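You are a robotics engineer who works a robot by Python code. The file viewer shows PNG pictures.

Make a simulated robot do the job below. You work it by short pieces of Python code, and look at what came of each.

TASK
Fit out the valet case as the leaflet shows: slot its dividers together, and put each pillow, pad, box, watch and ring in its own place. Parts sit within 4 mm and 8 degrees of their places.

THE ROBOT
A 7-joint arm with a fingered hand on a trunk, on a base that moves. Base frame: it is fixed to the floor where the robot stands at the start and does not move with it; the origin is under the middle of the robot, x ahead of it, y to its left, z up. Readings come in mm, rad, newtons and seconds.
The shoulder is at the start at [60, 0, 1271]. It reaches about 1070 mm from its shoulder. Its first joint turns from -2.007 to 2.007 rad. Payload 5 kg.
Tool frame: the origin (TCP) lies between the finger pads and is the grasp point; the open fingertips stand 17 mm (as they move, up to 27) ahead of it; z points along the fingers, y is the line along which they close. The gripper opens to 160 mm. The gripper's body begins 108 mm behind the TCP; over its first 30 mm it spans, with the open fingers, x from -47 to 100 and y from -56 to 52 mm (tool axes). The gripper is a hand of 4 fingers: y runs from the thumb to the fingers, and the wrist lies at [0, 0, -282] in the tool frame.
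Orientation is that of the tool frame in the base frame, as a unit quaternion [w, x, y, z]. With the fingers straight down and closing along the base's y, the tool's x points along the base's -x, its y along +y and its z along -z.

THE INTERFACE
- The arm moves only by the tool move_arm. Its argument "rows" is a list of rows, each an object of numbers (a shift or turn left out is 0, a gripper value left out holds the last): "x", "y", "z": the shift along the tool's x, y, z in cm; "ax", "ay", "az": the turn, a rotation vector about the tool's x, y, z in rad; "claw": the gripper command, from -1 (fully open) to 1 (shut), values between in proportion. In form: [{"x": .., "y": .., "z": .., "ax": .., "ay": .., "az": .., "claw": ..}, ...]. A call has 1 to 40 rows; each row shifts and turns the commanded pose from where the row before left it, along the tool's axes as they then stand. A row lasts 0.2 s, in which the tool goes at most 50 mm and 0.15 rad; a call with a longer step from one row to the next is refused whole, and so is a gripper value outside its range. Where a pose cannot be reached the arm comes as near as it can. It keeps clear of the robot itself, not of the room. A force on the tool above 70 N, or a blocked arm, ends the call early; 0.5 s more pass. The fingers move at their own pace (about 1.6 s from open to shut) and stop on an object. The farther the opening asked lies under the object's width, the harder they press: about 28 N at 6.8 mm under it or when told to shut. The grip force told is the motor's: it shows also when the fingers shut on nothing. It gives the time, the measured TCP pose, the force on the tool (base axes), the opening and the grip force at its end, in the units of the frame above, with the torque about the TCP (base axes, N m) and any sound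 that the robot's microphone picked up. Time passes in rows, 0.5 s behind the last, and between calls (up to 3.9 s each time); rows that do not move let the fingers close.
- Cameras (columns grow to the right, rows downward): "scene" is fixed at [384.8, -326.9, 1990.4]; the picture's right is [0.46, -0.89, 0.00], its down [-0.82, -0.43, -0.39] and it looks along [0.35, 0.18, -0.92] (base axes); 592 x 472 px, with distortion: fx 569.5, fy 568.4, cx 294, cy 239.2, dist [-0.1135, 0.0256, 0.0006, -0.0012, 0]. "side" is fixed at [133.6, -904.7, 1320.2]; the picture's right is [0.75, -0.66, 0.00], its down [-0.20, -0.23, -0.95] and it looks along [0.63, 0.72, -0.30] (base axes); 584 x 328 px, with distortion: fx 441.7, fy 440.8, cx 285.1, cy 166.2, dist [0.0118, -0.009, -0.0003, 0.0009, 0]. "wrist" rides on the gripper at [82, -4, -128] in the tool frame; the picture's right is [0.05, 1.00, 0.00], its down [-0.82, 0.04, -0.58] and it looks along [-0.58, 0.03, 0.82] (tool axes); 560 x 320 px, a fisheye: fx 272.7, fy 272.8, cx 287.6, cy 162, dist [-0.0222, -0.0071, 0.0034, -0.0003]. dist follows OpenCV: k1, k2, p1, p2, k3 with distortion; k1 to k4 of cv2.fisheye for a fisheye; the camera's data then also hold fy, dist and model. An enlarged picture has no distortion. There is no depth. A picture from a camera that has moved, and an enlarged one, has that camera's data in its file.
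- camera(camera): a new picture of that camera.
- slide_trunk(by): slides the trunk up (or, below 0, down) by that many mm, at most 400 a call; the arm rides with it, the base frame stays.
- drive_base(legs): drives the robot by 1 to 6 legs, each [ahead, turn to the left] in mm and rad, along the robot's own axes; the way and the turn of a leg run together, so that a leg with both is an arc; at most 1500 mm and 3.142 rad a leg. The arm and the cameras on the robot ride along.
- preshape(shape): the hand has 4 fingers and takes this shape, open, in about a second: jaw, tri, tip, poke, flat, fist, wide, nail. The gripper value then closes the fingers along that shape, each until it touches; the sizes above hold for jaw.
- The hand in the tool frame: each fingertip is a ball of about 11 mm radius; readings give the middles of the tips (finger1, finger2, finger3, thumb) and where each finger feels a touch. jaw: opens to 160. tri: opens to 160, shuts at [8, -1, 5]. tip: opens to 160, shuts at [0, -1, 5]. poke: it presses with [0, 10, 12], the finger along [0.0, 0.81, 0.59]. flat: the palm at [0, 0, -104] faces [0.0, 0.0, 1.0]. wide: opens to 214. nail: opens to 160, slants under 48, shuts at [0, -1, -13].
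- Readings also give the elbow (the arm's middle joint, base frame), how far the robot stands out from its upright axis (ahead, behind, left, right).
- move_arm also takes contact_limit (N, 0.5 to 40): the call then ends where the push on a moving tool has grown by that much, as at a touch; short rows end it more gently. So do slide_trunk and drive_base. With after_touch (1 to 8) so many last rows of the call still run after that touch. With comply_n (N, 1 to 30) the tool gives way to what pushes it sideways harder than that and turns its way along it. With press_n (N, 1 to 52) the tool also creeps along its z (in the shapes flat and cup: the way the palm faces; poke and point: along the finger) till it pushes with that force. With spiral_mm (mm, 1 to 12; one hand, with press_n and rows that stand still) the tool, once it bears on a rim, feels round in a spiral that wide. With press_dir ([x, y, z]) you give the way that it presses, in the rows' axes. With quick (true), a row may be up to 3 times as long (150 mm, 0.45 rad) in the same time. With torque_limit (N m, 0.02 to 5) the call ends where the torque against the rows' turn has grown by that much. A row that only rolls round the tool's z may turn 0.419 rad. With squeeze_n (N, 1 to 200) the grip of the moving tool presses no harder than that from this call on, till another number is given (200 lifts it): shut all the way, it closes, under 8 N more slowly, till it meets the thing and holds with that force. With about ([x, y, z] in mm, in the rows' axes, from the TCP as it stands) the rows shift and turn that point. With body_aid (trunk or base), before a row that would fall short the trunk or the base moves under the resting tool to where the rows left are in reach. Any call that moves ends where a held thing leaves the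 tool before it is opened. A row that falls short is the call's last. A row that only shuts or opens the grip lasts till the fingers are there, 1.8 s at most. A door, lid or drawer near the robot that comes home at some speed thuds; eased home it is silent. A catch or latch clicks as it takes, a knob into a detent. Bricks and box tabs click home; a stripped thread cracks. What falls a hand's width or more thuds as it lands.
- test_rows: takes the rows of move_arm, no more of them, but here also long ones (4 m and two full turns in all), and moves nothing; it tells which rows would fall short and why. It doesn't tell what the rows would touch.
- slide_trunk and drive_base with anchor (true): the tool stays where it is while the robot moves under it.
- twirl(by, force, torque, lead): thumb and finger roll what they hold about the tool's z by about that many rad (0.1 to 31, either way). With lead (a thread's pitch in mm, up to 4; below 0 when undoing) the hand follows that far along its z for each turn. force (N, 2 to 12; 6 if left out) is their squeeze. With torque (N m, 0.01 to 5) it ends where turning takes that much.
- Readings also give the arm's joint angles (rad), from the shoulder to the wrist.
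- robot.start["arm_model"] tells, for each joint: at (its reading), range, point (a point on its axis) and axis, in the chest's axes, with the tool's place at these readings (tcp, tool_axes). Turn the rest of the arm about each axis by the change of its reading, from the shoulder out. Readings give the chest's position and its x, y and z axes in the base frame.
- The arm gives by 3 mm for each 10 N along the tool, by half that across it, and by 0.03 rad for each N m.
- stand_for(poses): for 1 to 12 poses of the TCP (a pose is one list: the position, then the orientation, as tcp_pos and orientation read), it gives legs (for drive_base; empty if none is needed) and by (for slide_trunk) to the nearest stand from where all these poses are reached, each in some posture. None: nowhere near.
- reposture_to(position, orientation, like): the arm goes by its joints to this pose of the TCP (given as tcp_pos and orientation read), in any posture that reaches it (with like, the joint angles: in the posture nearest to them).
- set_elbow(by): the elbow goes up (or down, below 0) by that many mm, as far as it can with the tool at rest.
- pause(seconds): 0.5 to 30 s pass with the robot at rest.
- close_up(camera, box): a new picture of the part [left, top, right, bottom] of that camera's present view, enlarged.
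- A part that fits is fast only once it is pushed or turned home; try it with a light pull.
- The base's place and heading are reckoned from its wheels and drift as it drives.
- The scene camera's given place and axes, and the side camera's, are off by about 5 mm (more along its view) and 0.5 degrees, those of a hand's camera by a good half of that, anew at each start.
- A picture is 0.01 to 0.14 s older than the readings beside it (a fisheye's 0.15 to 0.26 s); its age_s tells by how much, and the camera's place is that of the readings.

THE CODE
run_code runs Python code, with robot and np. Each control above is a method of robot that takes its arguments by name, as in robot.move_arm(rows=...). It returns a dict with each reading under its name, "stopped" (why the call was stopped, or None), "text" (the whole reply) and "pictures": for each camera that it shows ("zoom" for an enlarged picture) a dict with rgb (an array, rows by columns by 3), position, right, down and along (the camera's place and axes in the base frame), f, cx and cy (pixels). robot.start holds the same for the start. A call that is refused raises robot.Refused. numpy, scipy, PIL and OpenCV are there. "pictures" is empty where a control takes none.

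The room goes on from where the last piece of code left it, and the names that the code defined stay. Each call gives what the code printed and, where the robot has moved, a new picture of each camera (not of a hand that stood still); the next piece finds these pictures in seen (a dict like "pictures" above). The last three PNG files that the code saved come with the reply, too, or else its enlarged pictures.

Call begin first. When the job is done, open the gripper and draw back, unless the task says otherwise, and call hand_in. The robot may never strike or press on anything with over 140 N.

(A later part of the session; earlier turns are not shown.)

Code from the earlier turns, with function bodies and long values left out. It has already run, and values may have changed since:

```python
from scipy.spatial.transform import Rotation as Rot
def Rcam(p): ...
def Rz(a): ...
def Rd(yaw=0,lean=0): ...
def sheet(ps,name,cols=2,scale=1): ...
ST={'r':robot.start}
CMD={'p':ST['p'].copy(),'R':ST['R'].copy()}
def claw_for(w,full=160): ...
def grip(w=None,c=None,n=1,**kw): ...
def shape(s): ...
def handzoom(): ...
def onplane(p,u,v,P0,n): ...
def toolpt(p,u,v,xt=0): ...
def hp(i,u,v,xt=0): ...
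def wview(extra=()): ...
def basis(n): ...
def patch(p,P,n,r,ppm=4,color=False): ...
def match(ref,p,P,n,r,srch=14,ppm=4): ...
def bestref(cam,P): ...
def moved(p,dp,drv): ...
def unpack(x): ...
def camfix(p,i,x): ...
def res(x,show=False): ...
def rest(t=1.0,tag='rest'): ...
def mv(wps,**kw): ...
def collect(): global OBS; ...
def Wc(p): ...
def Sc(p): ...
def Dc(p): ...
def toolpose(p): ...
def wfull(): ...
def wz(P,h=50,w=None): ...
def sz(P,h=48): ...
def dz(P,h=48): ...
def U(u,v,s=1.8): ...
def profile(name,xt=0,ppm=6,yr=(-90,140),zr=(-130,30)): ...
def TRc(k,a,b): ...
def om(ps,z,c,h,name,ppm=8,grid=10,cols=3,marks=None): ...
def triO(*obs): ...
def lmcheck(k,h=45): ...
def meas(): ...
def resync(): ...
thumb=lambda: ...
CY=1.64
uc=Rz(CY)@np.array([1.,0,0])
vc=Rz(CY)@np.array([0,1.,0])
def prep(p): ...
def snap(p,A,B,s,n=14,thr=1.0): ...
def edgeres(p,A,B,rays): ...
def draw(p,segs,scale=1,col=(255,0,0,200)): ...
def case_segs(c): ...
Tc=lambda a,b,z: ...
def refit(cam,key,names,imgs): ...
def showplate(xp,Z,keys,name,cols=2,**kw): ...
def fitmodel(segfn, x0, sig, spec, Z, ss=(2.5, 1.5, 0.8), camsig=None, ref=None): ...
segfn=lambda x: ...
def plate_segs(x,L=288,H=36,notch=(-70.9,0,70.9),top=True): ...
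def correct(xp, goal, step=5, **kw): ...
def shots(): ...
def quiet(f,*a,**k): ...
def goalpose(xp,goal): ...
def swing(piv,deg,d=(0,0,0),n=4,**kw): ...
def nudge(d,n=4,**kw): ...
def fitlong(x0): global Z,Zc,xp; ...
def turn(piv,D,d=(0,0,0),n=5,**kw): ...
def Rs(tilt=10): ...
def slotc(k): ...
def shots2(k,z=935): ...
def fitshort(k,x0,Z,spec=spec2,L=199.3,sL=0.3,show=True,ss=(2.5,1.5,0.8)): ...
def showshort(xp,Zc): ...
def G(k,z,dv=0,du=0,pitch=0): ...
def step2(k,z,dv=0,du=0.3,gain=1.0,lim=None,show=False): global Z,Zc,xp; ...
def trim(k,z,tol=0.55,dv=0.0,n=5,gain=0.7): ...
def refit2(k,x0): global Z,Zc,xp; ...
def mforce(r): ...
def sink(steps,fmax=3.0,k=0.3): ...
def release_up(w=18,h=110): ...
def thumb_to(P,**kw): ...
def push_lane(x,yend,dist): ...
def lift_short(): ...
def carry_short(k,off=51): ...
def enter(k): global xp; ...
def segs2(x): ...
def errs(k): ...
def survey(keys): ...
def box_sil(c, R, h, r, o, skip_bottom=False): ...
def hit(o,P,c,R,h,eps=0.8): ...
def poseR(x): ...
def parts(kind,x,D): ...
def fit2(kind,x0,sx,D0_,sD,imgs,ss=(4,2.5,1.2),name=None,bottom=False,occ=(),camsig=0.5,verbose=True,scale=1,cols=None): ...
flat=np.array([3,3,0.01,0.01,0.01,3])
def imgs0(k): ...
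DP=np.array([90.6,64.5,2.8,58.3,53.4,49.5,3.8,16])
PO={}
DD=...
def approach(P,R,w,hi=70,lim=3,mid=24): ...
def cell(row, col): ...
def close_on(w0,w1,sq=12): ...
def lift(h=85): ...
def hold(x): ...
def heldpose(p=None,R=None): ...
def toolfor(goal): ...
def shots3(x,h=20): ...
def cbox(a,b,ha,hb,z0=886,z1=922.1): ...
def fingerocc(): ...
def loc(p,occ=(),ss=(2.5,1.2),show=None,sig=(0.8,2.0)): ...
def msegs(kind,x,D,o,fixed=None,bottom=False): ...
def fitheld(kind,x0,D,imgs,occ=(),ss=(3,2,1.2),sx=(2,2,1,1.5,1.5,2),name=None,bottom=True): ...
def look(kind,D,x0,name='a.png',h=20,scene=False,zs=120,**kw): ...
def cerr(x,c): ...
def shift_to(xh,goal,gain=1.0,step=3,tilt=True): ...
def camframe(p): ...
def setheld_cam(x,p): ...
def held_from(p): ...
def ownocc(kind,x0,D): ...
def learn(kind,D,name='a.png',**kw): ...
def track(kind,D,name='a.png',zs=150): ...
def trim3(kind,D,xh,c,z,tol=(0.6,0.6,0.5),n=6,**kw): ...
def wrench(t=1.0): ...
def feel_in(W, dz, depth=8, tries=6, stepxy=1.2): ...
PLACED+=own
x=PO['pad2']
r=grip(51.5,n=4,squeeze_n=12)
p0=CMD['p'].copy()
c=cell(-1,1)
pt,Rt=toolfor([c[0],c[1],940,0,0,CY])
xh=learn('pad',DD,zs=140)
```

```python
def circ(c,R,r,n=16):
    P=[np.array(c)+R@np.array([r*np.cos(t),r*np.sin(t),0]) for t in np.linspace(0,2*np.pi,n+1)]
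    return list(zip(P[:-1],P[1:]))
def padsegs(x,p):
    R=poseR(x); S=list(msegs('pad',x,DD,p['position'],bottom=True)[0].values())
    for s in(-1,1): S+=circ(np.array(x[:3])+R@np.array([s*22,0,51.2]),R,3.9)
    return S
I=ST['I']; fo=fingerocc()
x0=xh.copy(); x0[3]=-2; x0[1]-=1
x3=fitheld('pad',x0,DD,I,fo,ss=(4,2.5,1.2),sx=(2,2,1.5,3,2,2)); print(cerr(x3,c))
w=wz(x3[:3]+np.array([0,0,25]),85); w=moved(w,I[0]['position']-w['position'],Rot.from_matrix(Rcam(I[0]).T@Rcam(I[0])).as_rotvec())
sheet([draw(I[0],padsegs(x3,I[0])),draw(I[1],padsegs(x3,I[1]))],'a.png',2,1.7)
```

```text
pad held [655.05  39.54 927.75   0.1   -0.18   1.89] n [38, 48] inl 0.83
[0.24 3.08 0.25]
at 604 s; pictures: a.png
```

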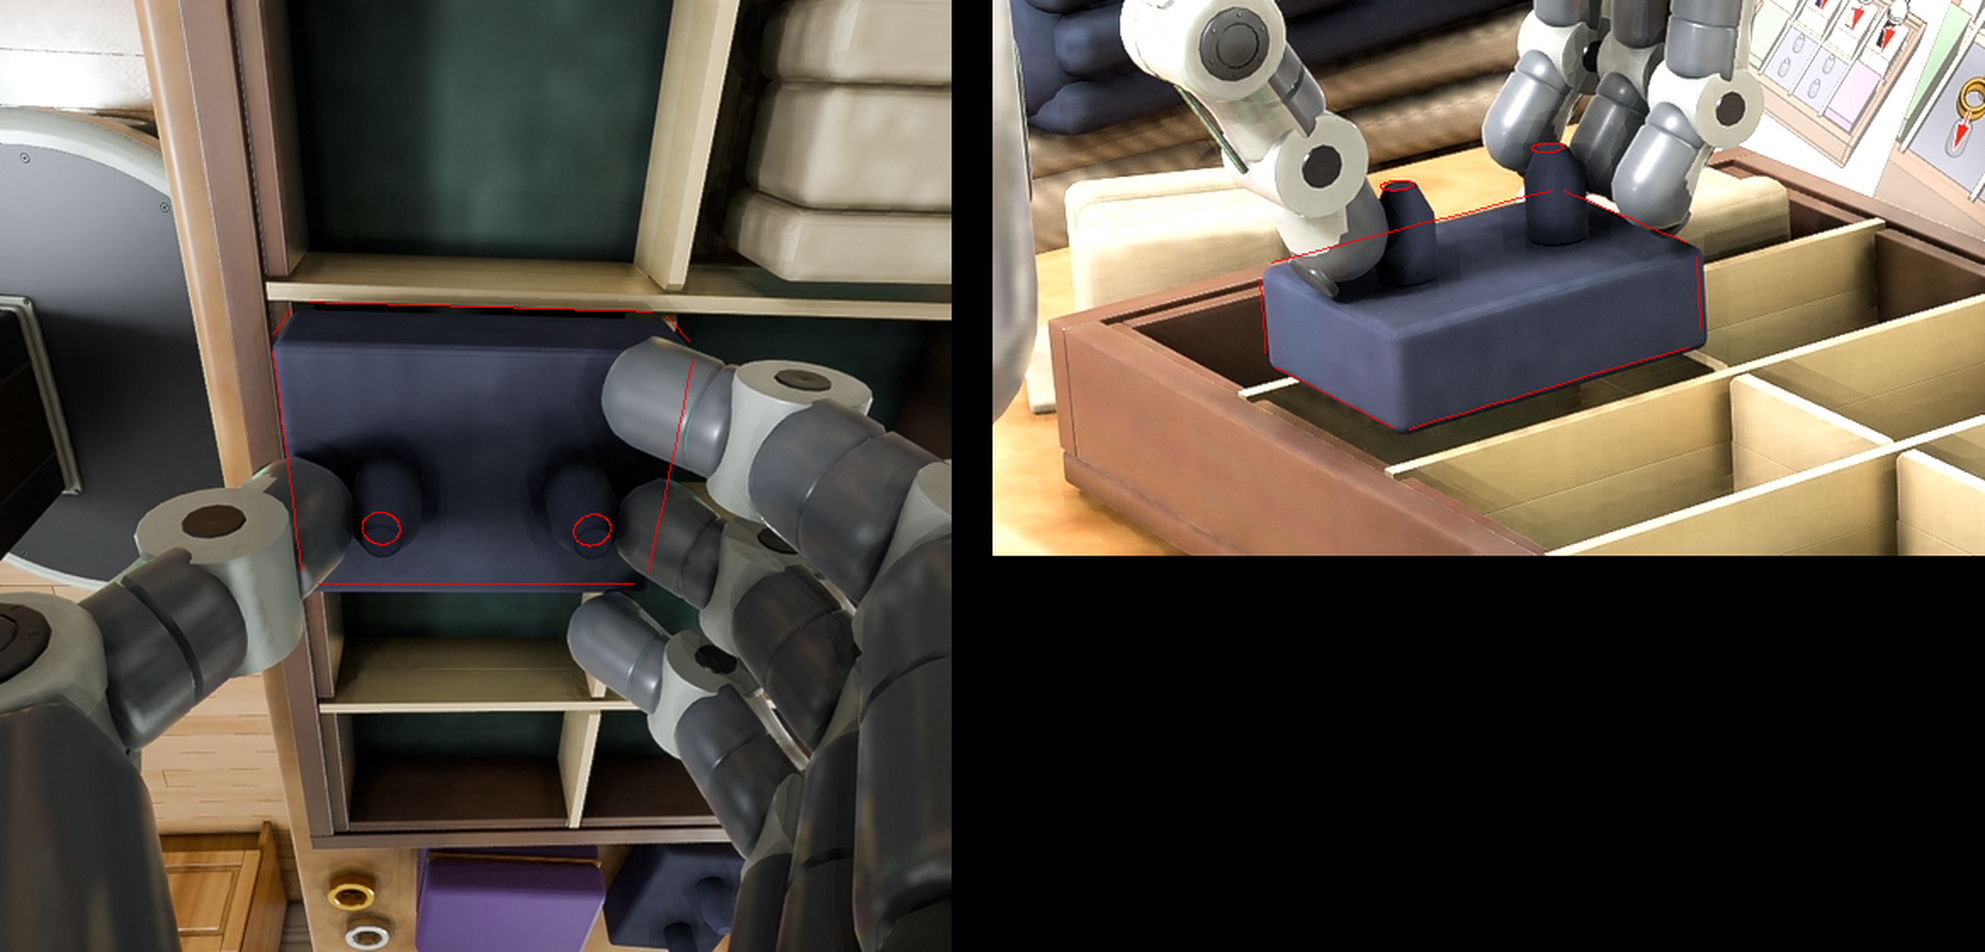

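```python
x0=x3.copy(); x0[1]-=2.8
x4=fitheld('pad',x0,DD,I,fo,ss=(1.2,1.0),sx=(2,1,1.5,1,2,2)); print(cerr(x4,c)); setheld_cam(x4,I[0])
sheet([draw(I[0],padsegs(x4,I[0])),draw(I[1],padsegs(x4,I[1]))],'a.png',2,1.7)
```

```text
pad held [655.1   37.71 928.36  -0.4   -0.61   1.83] n [38, 50] inl 0.99
[0.23 1.25 0.19]
at 604 s; pictures: a.png
```

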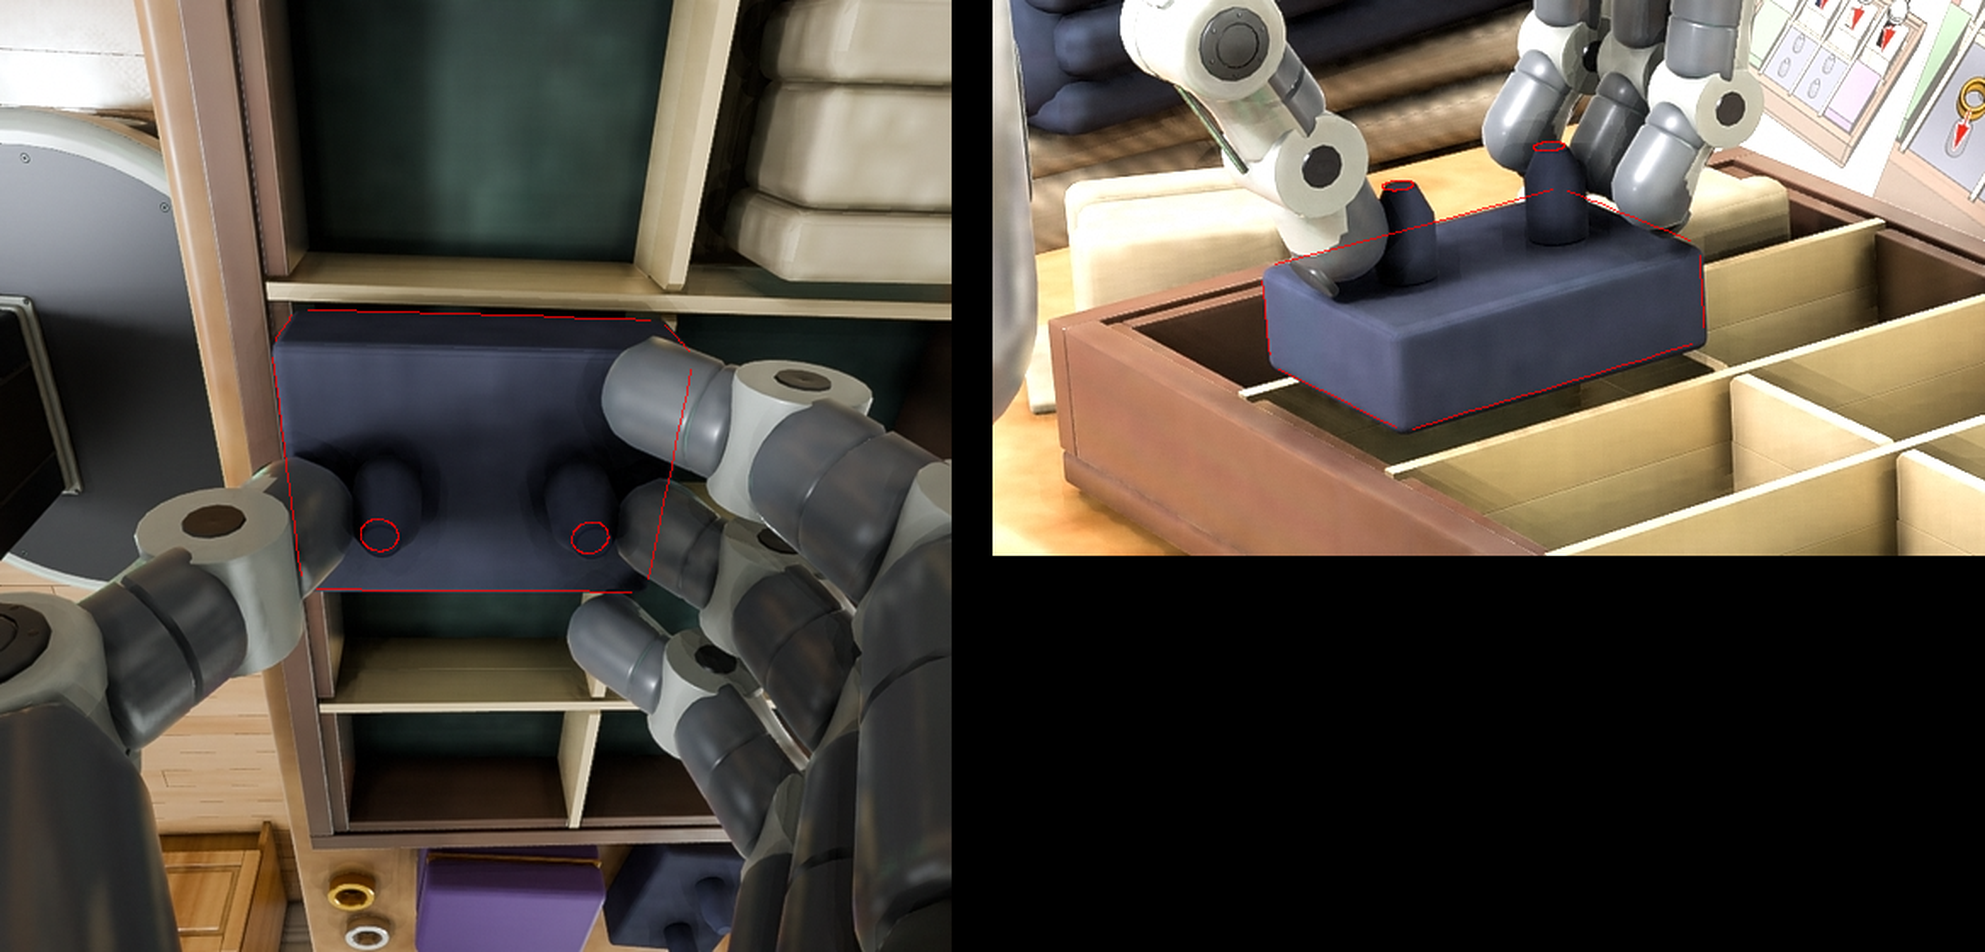

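```python
nudge((0,-1.2,-3),n=3); rest(0.6); meas(); xh=track('pad',DD); print(xh,cerr(xh,c))
ok=feel_in(0.55,47,depth=12); print(ok,ST['p'])
```

```text
nudge p [655.   35.  972.8] err [ 1.84 -0.59  0.2 ] rot [ 0.02 -0.01  0.03] F [ 0.7 -0.5 -0.5] M [0.01 0.04 0.01] w 53.2 g 5.3 stop None
     ['touch: [-, [0.0, 30.9, 8.3], -, [0.1, -28.4, 4.6]]', "joints allow a turn about the tool's z of: [4.014, -4.189]"]
rest p [654.9  35.1 972.9] err [ 1.74 -0.49  0.3 ] rot [ 0.02 -0.01  0.03] F [-0.8 -0.5 -0.7] M [ 0.01  0.01 -0.03] w 51.9 g 2.0 stop None
     ['mean force: [-0.2, 0.03, -0.53]', 'touch: [-, [-0.3, 30.9, 8.2], -, [-0.1, -28.8, 5.3]]']
loc [-0.9   0.51  2.76  3.42  0.45  1.86] n 112 inl 0.94
[656.42  36.07 925.93  -0.4   -0.71   1.82] [ 1.5  -0.42  0.18]
caught at z 968.5 F [ 0.12 -0.5   1.22] at 37 13 shift [-1.18 -0.65 -0.  ]
in; F [-0.08  0.01 -0.53]
True [653.8  36.6 960.3]
at 618 s; pictures: scene, wrist, side, a.png
```

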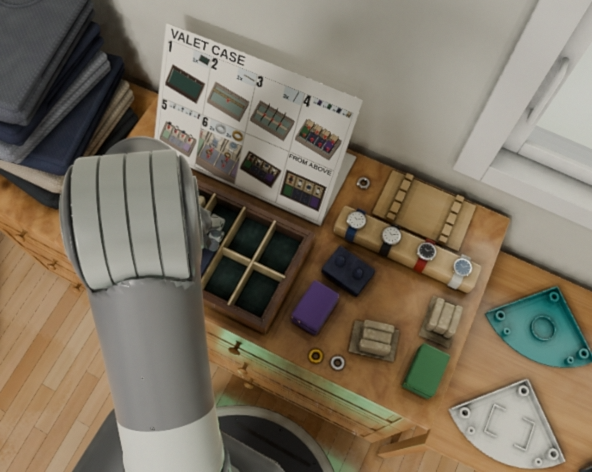

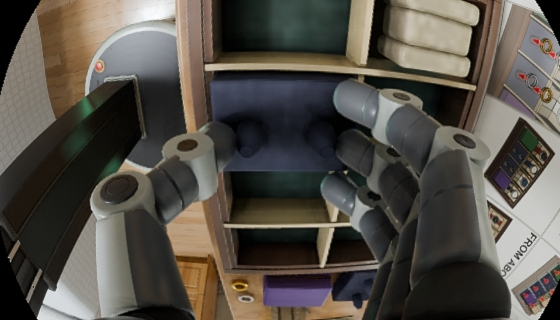

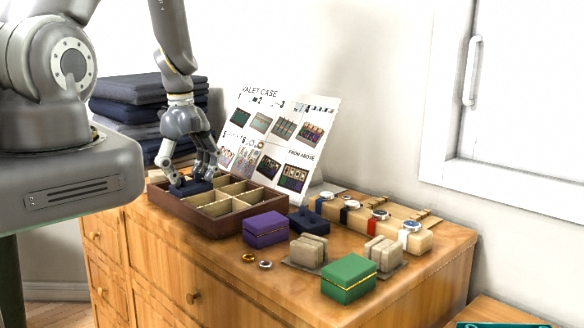

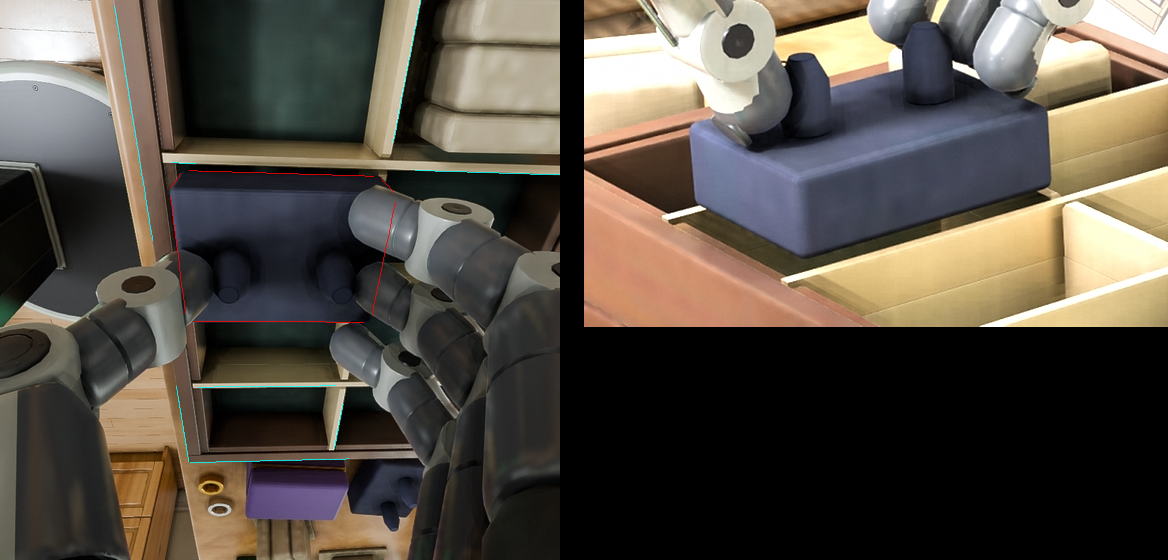

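```python
ok=sink([4,4,4,3,2,1.5,1.5],fmax=0.8); print(ok, ST['r']['fingertips'])
meas(); sheet([dz(c+np.array([0,0,930]),28), wz(c+np.array([0,0,925]),110)],'a.png',2)
```

```text
sink 4 [654.5  34.9 956.4] F [-0.02  0.08 -0.62] M [0.01, -0.01, 0.01] None
sink 8 [653.2  36.4 952.4] F [ 0.31 -0.07 -0.57] M [-0.01, -0.05, -0.02] None
sink 12 [652.2  36.6 949.4] F [ 0.02  0.03 -0.63] M [0.02, 0.03, 0.01] None
sink 15 [652.4  35.4 946.4] F [ 0.17 -0.1  -0.53] M [-0.03, 0.01, -0.03] None
sink 17 [653.5  37.  943.3] F [-0.08  0.09 -0.28] M [-0.01, 0.01, -0.04] None
sink 18.5 [653.9  35.2 942.1] F [-0.01 -0.2  -0.78] M [0.01, -0.01, 0.0] None
sink 20.0 [653.5  36.  942.4] F [-0.21 -0.36 -0.45] M [-0.01, 0.02, 0.0] None
True [[29.8, 34.4, 4.9], [-0.2, 39.5, 7.1], [-29.3, 33.7, 6.5], [0.4, -39.3, 3.3]]
at 628 s; pictures: scene, wrist, side, a.png
```

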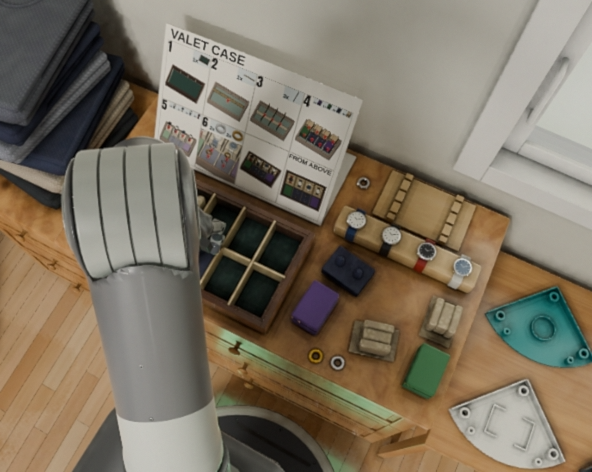

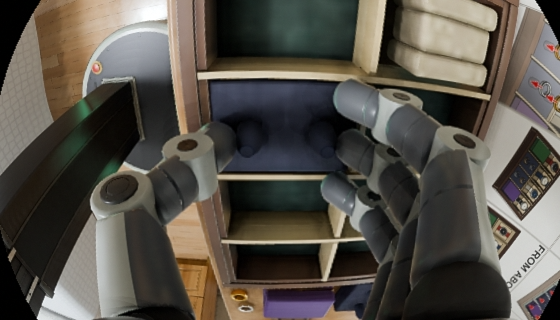

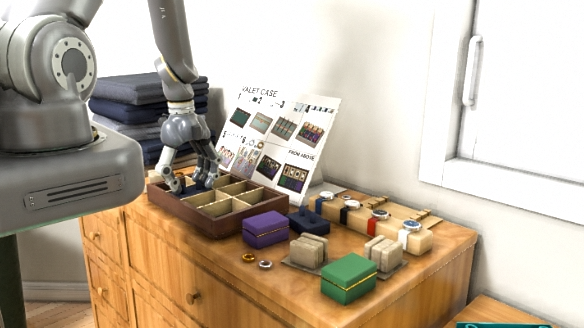

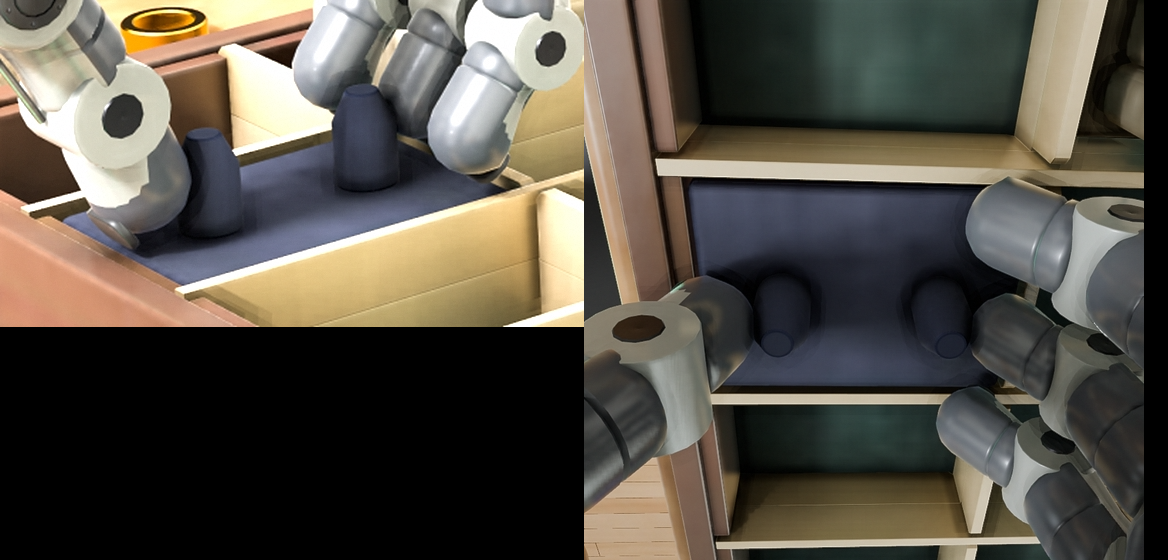

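```python
sink([1.5],fmax=0.8)
r=grip(58,n=3); print(r['fingertips']);r=grip(63,n=3); print(r['fingertips'], r.get('sound'))
p0=CMD['p'].copy()
mv([(p0+np.array([0,0,20]),None,8),(p0+np.array([0,0,80]),None,30)])
meas(); sheet([dz(c+np.array([0,0,925]),30), wz(c+np.array([0,0,920]),80)],'a.png',2)
```

```text
sink 1.5 [653.   34.8 939.4] F [ 0.    0.01 -0.23] M [0.0, -0.02, -0.01] None
grip p [653.   34.8 939.6] err [ 1.03 -0.15  0.5 ] rot [ 0.02 -0.01  0.03] F [ 0.1 -0.2 -0.6] M [ 0.   -0.03  0.01] w 57.6 g 0.1 stop None
     ['mean force: [-0.03, -0.13, -0.29]', "joints allow a turn about the tool's z of: [3.84, -4.363]"]
[[30.5, 38.7, 6.2], [0.3, 38.9, 6.0], [-28.8, 39.1, 5.3], [-0.4, -40.7, 3.2]]
grip p [652.9  34.8 939.5] err [ 0.93 -0.15  0.4 ] rot [ 0.02 -0.01  0.03] F [0.2 0.1 0. ] M [0.01 0.   0.01] w 62.7 g 0.0 stop None
     ['mean force: [0.09, -0.04, -0.04]', "joints allow a turn about the tool's z of: [3.84, -4.363]"]
[[29.7, 41.8, 6.1], [0.6, 41.9, 6.0], [-29.9, 40.5, 6.2], [0.6, -43.7, 4.3]] None
at p [ 651.9   38.6 1021.3] err [-0.07  3.65  2.2 ] rot [ 0.02 -0.01  0.03] F [-0.3  0.4 -0.2] M [ 0.05  0.   -0.01] w 62.8 g 0.1 stop None
     ['mean force: [0.18, -0.04, -0.02]']
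at 634 s; pictures: scene, wrist, side, a.png
```

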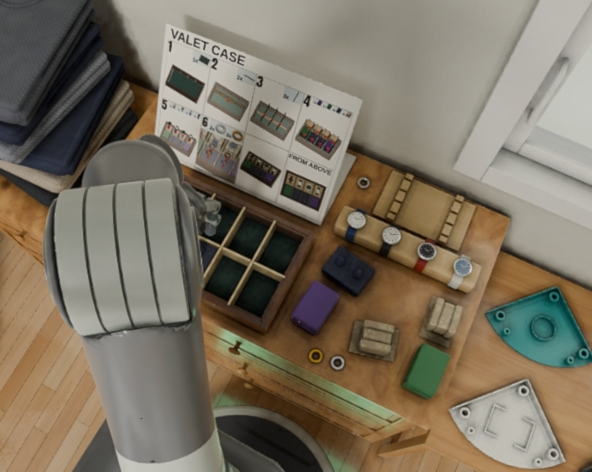

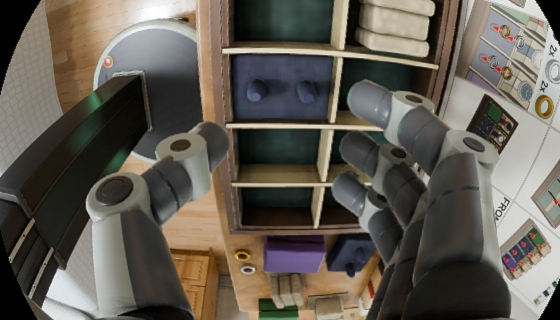

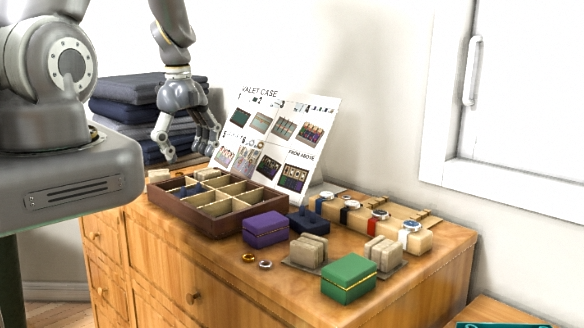

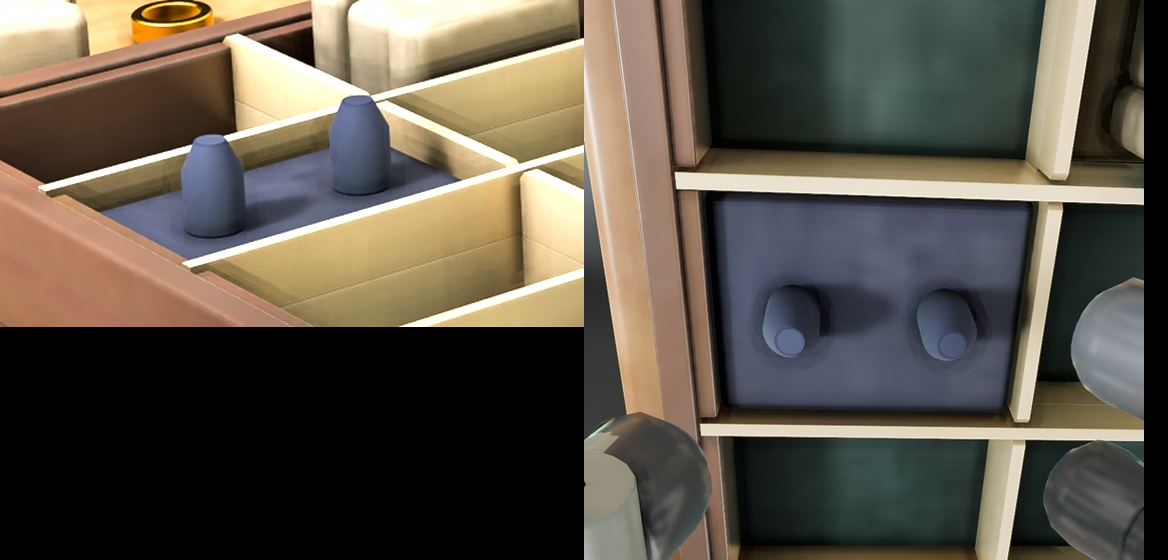

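```python
PLACED+= [(np.array([c[0],c[1],925.]),Rz(CY),np.array([31,9,13.]),0)]
def pick_pil(k,pre=None):
    x=PO[k]; yaw=x[5]; Rg=Rz(yaw)@Rd(-90,1.5); d=Rz(yaw)@np.array([0.5,0,0])
    approach((x[0]+d[0],x[1]+d[1],919),Rg,70)
    print([ (Rz(-yaw)@(ST['mp']+ST['mR']@np.array(f)-x[:3])).round(1) for f in ST['r']['fingertips']])
    return x
x=pick_pil('pil4')
sheet([wz(x[:3]+np.array([0,0,35]),120),dz(x[:3]+np.array([0,0,40]),30)],'a.png',2)
```

```text
at p [662.1 225.9 987.3] err [ 0.47  0.48 -1.7 ] rot [-0.25 -0.27 -0.11] F [ 0.5 -0.1  0.1] M [0.01 0.04 0.  ] w 69.8 g 0.1 stop None
     ['mean force: [-0.03, 0.05, 0.0]']
resync [661.86 225.36 988.03] e [ 0.24 -0.06 -0.97] [-0.22 -0.31 -0.16]
at p [664.4 225.6 945.7] err [2.77 0.18 2.7 ] rot [ 0.29 -0.04 -0.11] F [0.5 0.7 0.7] M [0.02 0.   0.  ] w 69.8 g 0.1 stop None
     ['mean force: [0.08, -0.1, 0.43]']
resync [663.6  225.39 945.37] e [ 1.97 -0.04  2.37] [ 0.23 -0.01 -0.2 ]
rest p [662.4 226.3 916.5] err [ 0.77  0.88 -2.5 ] rot [0.22 0.06 0.3 ] F [0.  0.5 0. ] M [-0.01  0.01 -0.01] w 69.8 g 0.1 stop None
     ['mean force: [-0.08, 0.11, 0.2]']
resync [662.01 225.47 916.46] e [ 0.38  0.05 -2.54] [0.12 0.04 0.32]
[array([44.9, 30.9, 38.7]), array([46.4,  0.8, 38.8]), array([ 46.2, -29.8,  39.2]), array([-46.5,  -0.1,  38.4])]
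at 642 s; pictures: scene, wrist, side, a.png
```

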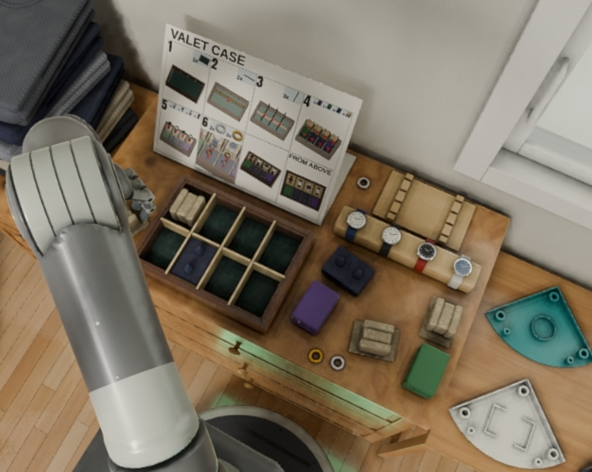

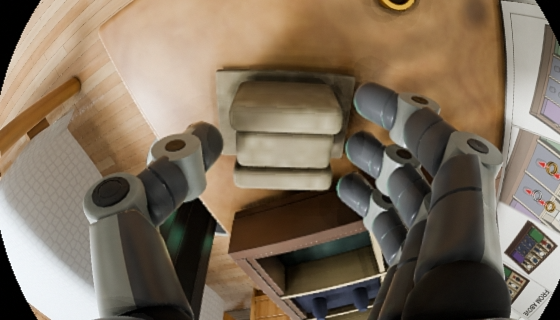

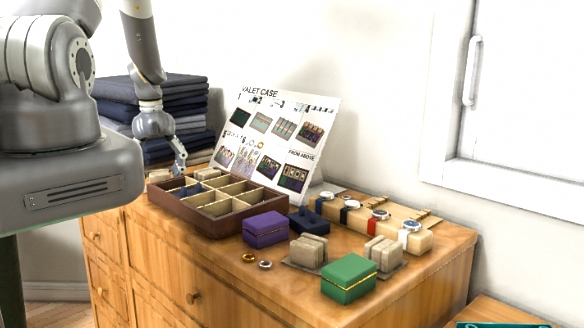

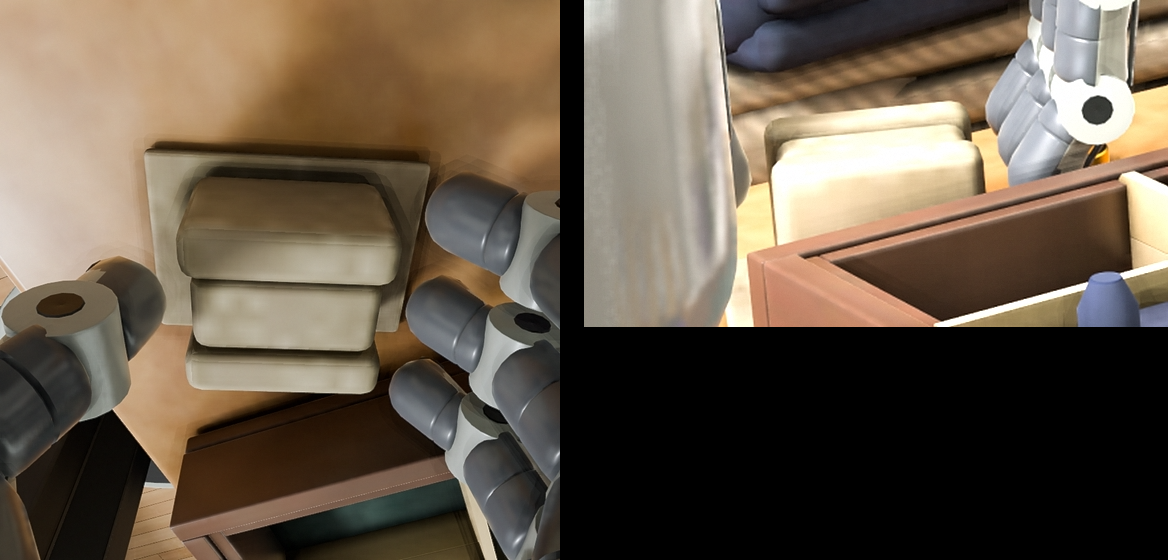

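```python
def settle(P,tol=(1.2,1.2,1.0),n=4):
    P=np.array(P,float)
    for i in range(n):
        e=P-ST['mp']
        if np.all(np.abs(e)<tol): break
        quiet(nudge,e*0.85,n=3); quiet(rest,0.6); meas()
    print('settled',ST['mp'],'e',ST['mp']-P)
def carry(kind,D,c,z=940,up=80,via=(),yaw=None,zs=140):
    p0=CMD['p'].copy(); yaw=CY if yaw is None else yaw
    pt,Rt=toolfor([c[0],c[1],z,0,0,yaw])
    top=np.array([pt[0],pt[1],p0[2]+up])
    r=mv([(p0+np.array([0,0,12]),None,4),(p0+np.array([0,0,up]),None,15)]+list(via)+[(top,Rt,25),(pt,Rt,10)]); resync()
    xh=learn(kind,D,zs=zs); print('err',cerr(xh,c)); return xh
settle((x[0]+0.5,x[1]-0.2,919.5))
close_on(60,49); meas()
x2,_=fit2('pil',x,flat,DP,np.full(8,0.01),[wz(x[:3]+np.array([0,0,25]),110)],occ=fingerocc(),camsig=0.01); hold(x2)
c=cell(1,1); xh=carry('pil',DP,c,z=944,up=85)
```

```text
settled [661.   226.38 919.94] e [-0.66  0.97  0.44]
grip p [661.7 227.  920.5] err [-1.34  2.29  2.17] rot [ 0.09  0.01 -0.02] F [0.5 0.2 0.4] M [ 0.    0.02 -0.01] w 60.3 g 0.0 stop None
     ['mean force: [0.06, -0.26, 0.43]', "joints allow a turn about the tool's z of: [2.967, -4.538]"]
grip p [661.8 227.  920.6] err [-1.24  2.29  2.27] rot [ 0.16 -0.08  0.05] F [ 0.6 -0.1 -0.1] M [0.01 0.01 0.01] w 51.3 g 9.2 stop None
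     ['mean force: [0.19, 0.1, 0.25]', 'touch: [[27.1, 28.4, 6.0], [0.5, 26.1, 5.8], [-26.5, 28.1, 6.3], [-0.4, -27.5, 3.8]]', "joints allow a turn about the tool's z of: [2.967, -4.538]"]
[[29.3, 35.8, 6.8], [-0.7, 35.0, 5.8], [-29.8, 35.6, 5.9], [0.4, -37.4, 3.8]]
pil pose [660.29 226.77 872.6    0.    -0.   -22.11] dims [90.6 64.5  2.8 58.3 53.4 49.5  3.8 16. ] n 40 inl 1.0
at p [750.9  40.3 994.9] err [-1.77  1.09  3.46] rot [-0.3  -0.08 -0.41] F [0.5 0.  0.4] M [ 0.04  0.   -0.01] w 51.3 g 8.7 stop None
     ['mean force: [0.2, -0.05, -0.34]', 'touch: [[27.1, 28.6, 6.0], [0.1, 26.4, 6.3], [-27.4, 27.8, 6.3], [0.0, -27.8, 4.3]]']
resync [751.59  40.22 994.08] e [-1.08  1.01  2.64] [-0.3  -0.06 -0.41]
loc [-0.8   1.15 -0.61 -5.67 -1.61  2.73] n 113 inl 1.0
loc [ 1.51 -0.08 -0.    0.29  0.81 -0.07] n 98 inl 1.0
pil held [750.88  40.56 945.99  -1.41   0.38   1.14] n [52, 54] inl 1.0
err [-0.74  1.36 -0.5 ]
at 653 s; pictures: scene, wrist, side, a.png
```

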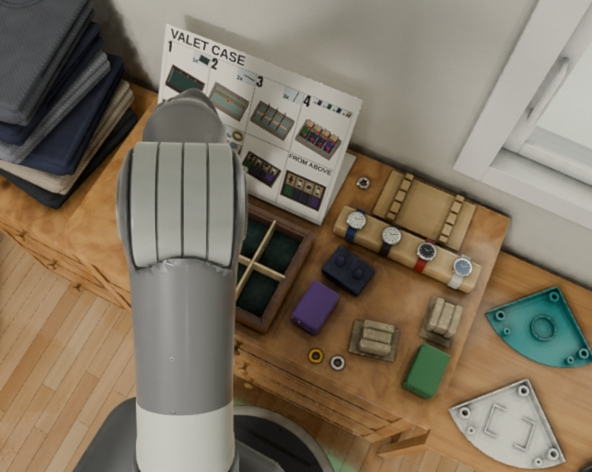

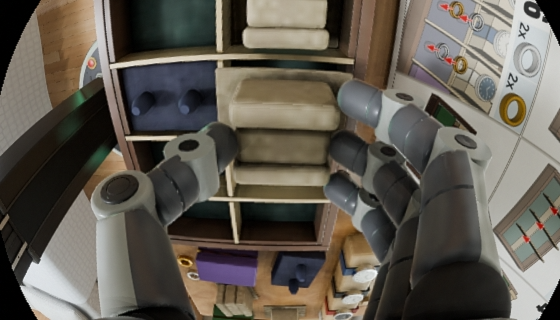

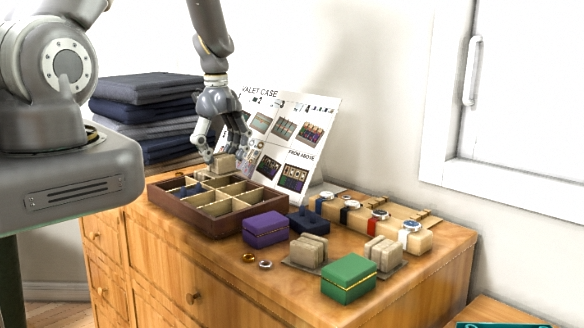

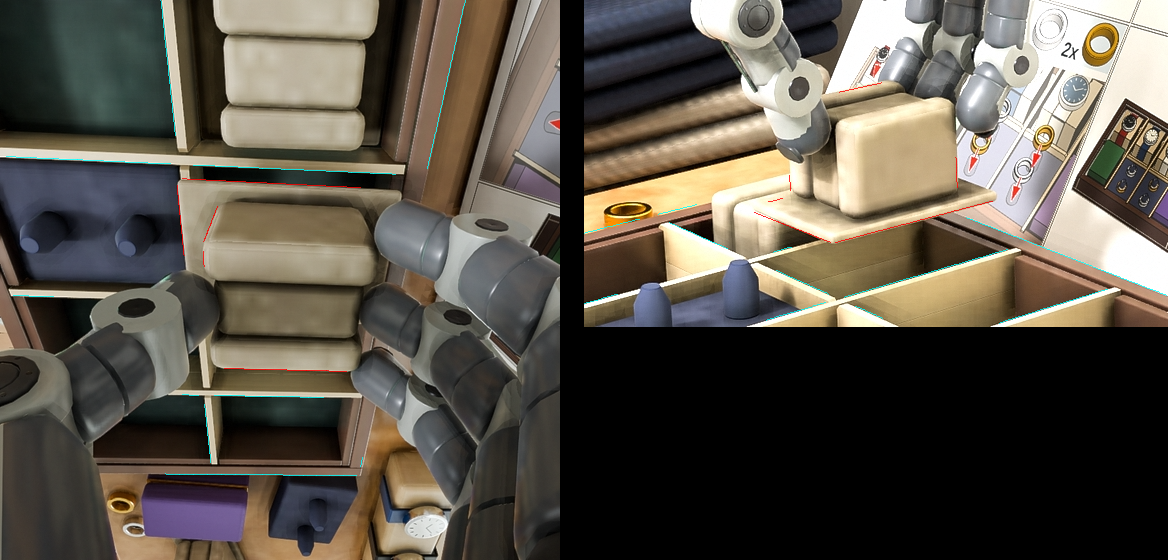

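```python
cg=c-0.7*uc
xh,ok=trim3('pil',DP,xh,cg,925.5); print(ok)
ok=feel_in(0.5,48,depth=12,tries=3); print(ok,ST['p'])
meas()
def corners(c,h=30,name='b.png'):
    Z=np.array([0,0,921]); sheet([wz(c-uc*45+vc*32+Z,h),wz(c+uc*45+vc*32+Z,h)],name,2)
corners(c)
```

```text
err [-0.04  1.36 -0.5 ] z 946.0 tilt [-1.41  0.38]
  err [-0.3  -0.73  0.05] z 925.9 tilt [-0.16  0.05]
  err [-0.13 -0.59  0.05] z 924.6 tilt [-0.17  0.07]
True
caught at z 968.8 F [-0.37  1.03  4.64] at 1 -31 shift [-0.08  1.2   0.  ]
in; F [ 0.13  0.34 -0.12]
True [753.   39.6 961.8]
at 670 s; pictures: scene, wrist, side, a.png, b.png
```

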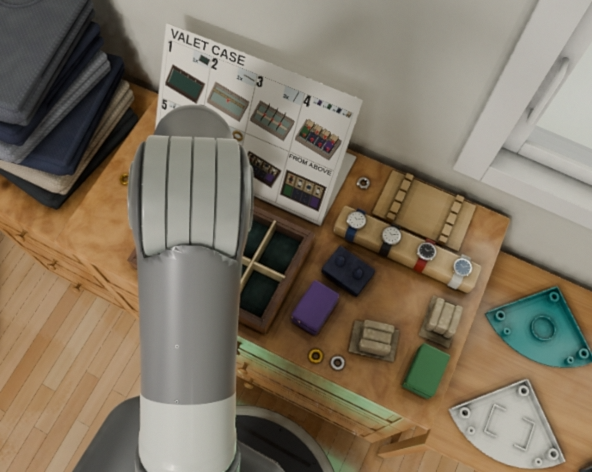

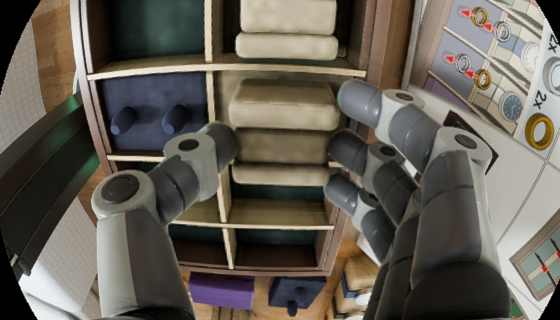

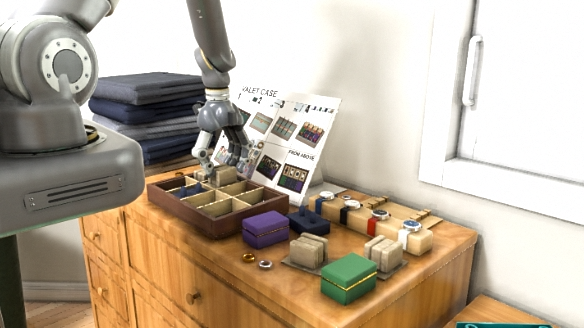

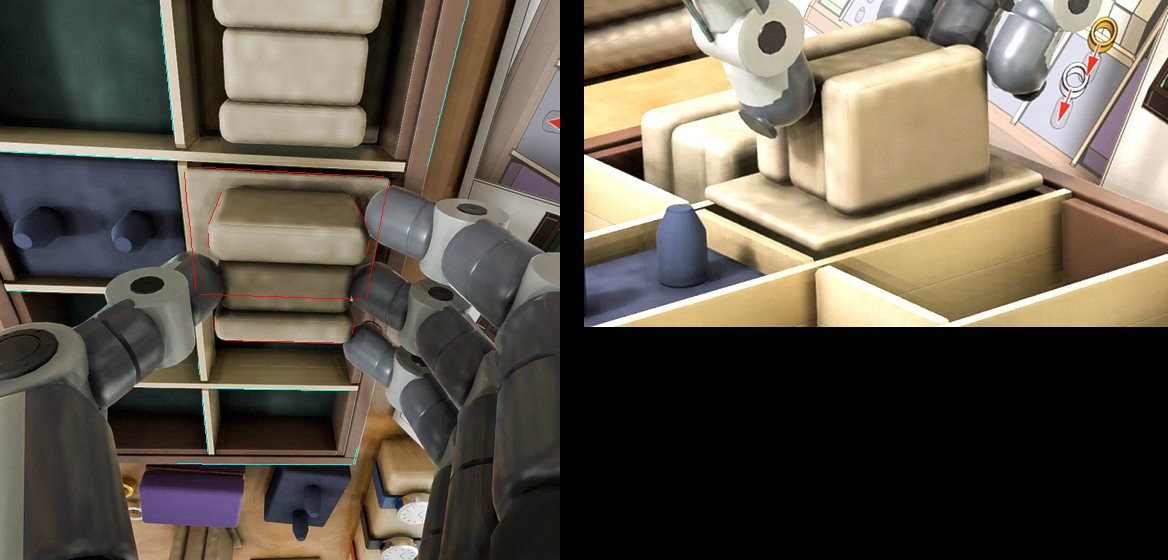

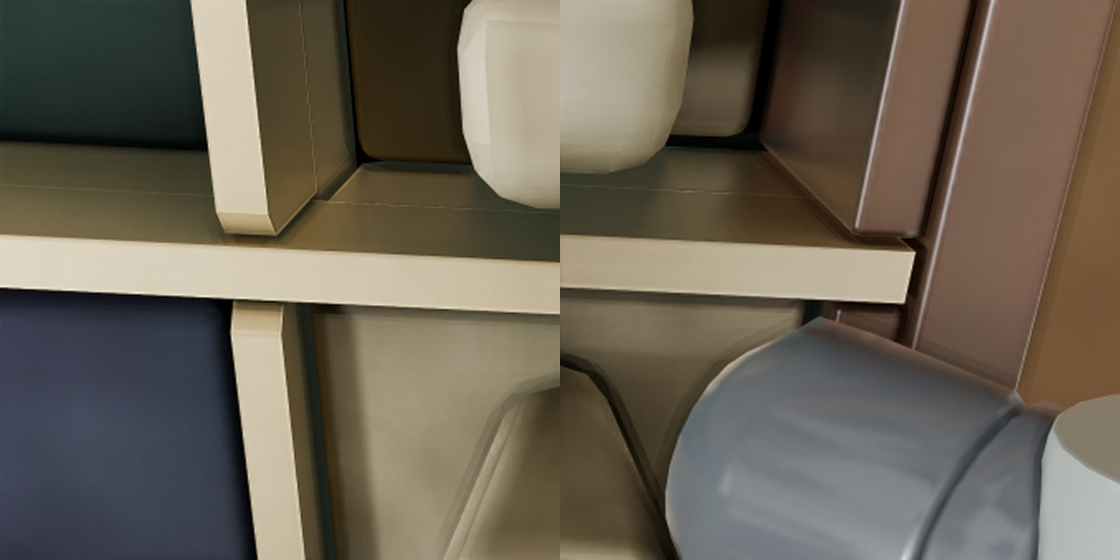

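```python
def put_down(c,zend,ws,up=80,fmax=0.8):
    while ST['p'][2]>zend+0.9:
        s=min(4.0,max(1.0,(ST['p'][2]-zend)*0.6))
        if not quiet(sink,[s],fmax=fmax): print('load',mforce(ST['r']),ST['p']); break
    print('low',ST['p'],mforce(ST['r']))
    if ST['p'][2]>zend+4: print('too high'); return False
    for w in ws:
        r=quiet(grip,w,n=3); print('open',r['width'],mforce(r),r.get('touch'),r.get('sound'))
    p0=CMD['p'].copy()
    mv([(p0+np.array([0,0,20]),None,6),(p0+np.array([0,0,up]),None,30)])
    meas(); sheet([dz(c+np.array([0,0,925]),30), wz(c+np.array([0,0,920]),80)],'a.png',2); return True
put_down(c,939.5,[55,59])
PLACED+=[(np.array([c[0],c[1],912.]),Rz(CY),np.array([31,29,25.]),0)]
```

```text
low [752.8  38.6 940.3] [-0.08  0.22 -0.21]
open 54.7 [-0.02 -0.18 -0.27] None None
open 58.1 [ 0.09 -0.06  0.04] None None
at p [ 752.9   38.4 1019.6] err [ 1.43 -0.91  0.03] rot [-0.21  0.1   0.03] F [ 0.2 -0.2 -0.7] M [ 0.01  0.02 -0.02] w 58.2 g 0.0 stop None
     ['mean force: [0.02, 0.13, -0.13]']
at 686 s; pictures: scene, wrist, side, a.png
```

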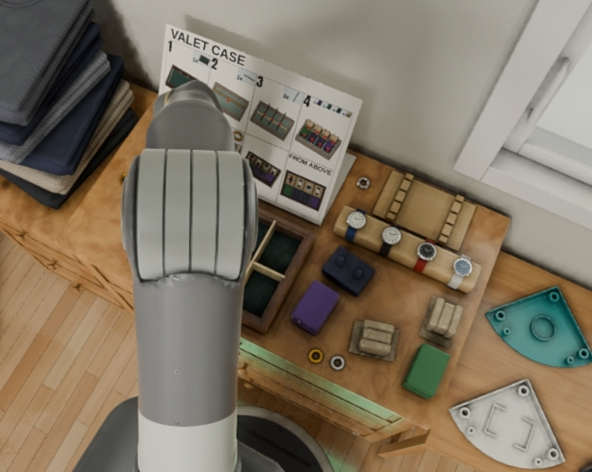

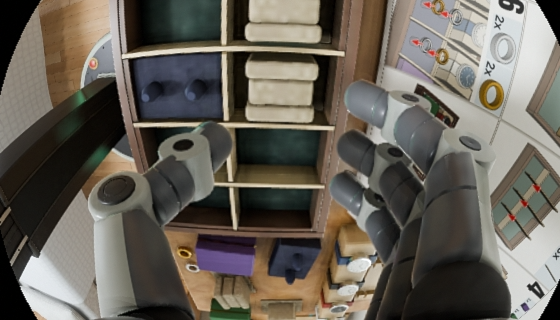

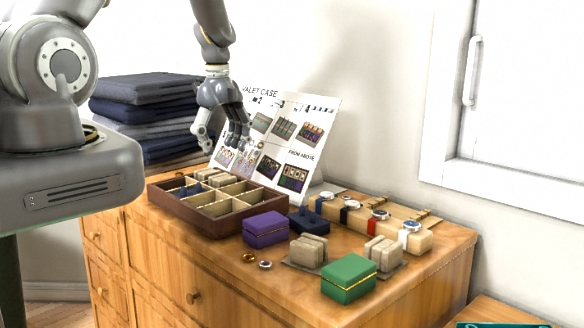

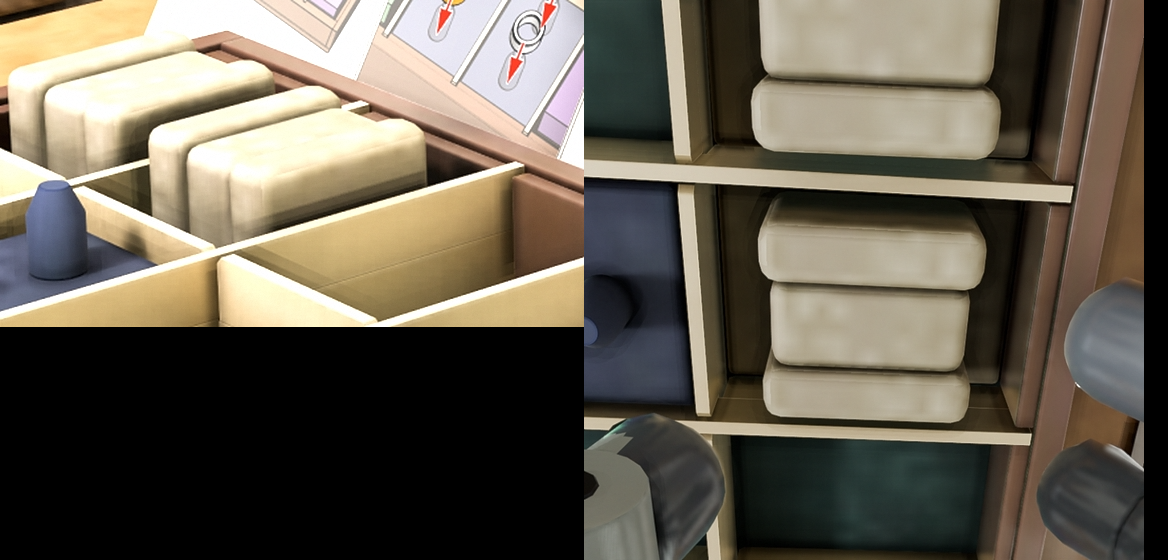

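```python
x=PO['pad1']; yaw=x[5]; Rg=Rz(yaw)@Rd(-90,1.5)
mv([((770,-120,1030),Rz(40)@Rd(-90,1.5)),((x[0],x[1],1010),Rg)],claw=claw_for(74)); meas()
I=[wz(x[:3]+np.array([0,0,20]),80)]
x1,_=fit2('pad',x,flat,DD,np.full(4,0.01),I+imgs0('pad1'),occ=fingerocc(),camsig=0.5)
d=Rz(yaw)@np.array([0.3,0,0]); P=(x[0]+d[0],x[1]+d[1],918.8)
approach(P,Rg,74); settle(P,tol=(0.8,1.2,0.8))
def tips(x): print([ (Rz(-x[5])@(ST['mp']+ST['mR']@np.array(f)-x[:3])).round(1) for f in ST['r']['fingertips']])
tips(x)
sheet([wz(x[:3]+np.array([0,0,35]),100),dz(x[:3]+np.array([0,0,40]),30)],'a.png',2)
```

```text
at p [ 793.8 -243.3 1008.6] err [ 2.82 -0.09 -1.4 ] rot [0.13 0.23 0.23] F [0.4 0.4 0.5] M [ 0.   -0.02 -0.02] w 73.4 g 0.0 stop None
     ['mean force: [0.27, -0.25, 0.16]']
pad pose [ 791.06 -243.36  872.6    -0.      0.     80.49] dims [90.52 64.54 27.72  2.6 ] n 164 inl 0.98
at p [ 796.  -243.1  985.6] err [ 4.97 -0.18 -3.2 ] rot [0.13 0.23 0.23] F [ 0.1 -0.5  0.3] M [-0.03  0.    0.  ] w 73.4 g 0.0 stop None
     ['mean force: [0.08, 0.06, 0.01]']
resync [ 796.53 -242.86  985.08] e [ 5.51  0.05 -3.72] [0.09 0.19 0.17]
at p [ 789.5 -242.1  947. ] err [-1.53  0.82  4.2 ] rot [0.13 0.23 0.11] F [-0.8  0.5  0. ] M [-0.02  0.02 -0.02] w 73.4 g 0.1 stop None
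     ['mean force: [-0.19, 0.01, 0.08]']
resync [ 789.55 -242.11  946.84] e [-1.48  0.81  4.04] [0.11 0.18 0.16]
rest p [ 791.5 -243.6  920. ] err [ 0.47 -0.68  1.2 ] rot [-0.35  0.04  0.22] F [-0.6  0.5  0.8] M [ 0.03 -0.01 -0.01] w 73.4 g 0.0 stop None
     ['mean force: [-0.04, 0.07, 0.1]']
resync [ 790.5  -244.53  919.32] e [-0.52 -1.61  0.52] [-0.31 -0.03  0.21]
settled [ 790.21 -243.07  918.36] e [-0.81 -0.15 -0.44]
[array([46.8, 31. , 40. ]), array([47.4,  1.2, 38.8]), array([ 47.3, -29.3,  41.2]), array([-49.1,   1.2,  40.7])]
at 702 s; pictures: scene, wrist, side, a.png
```

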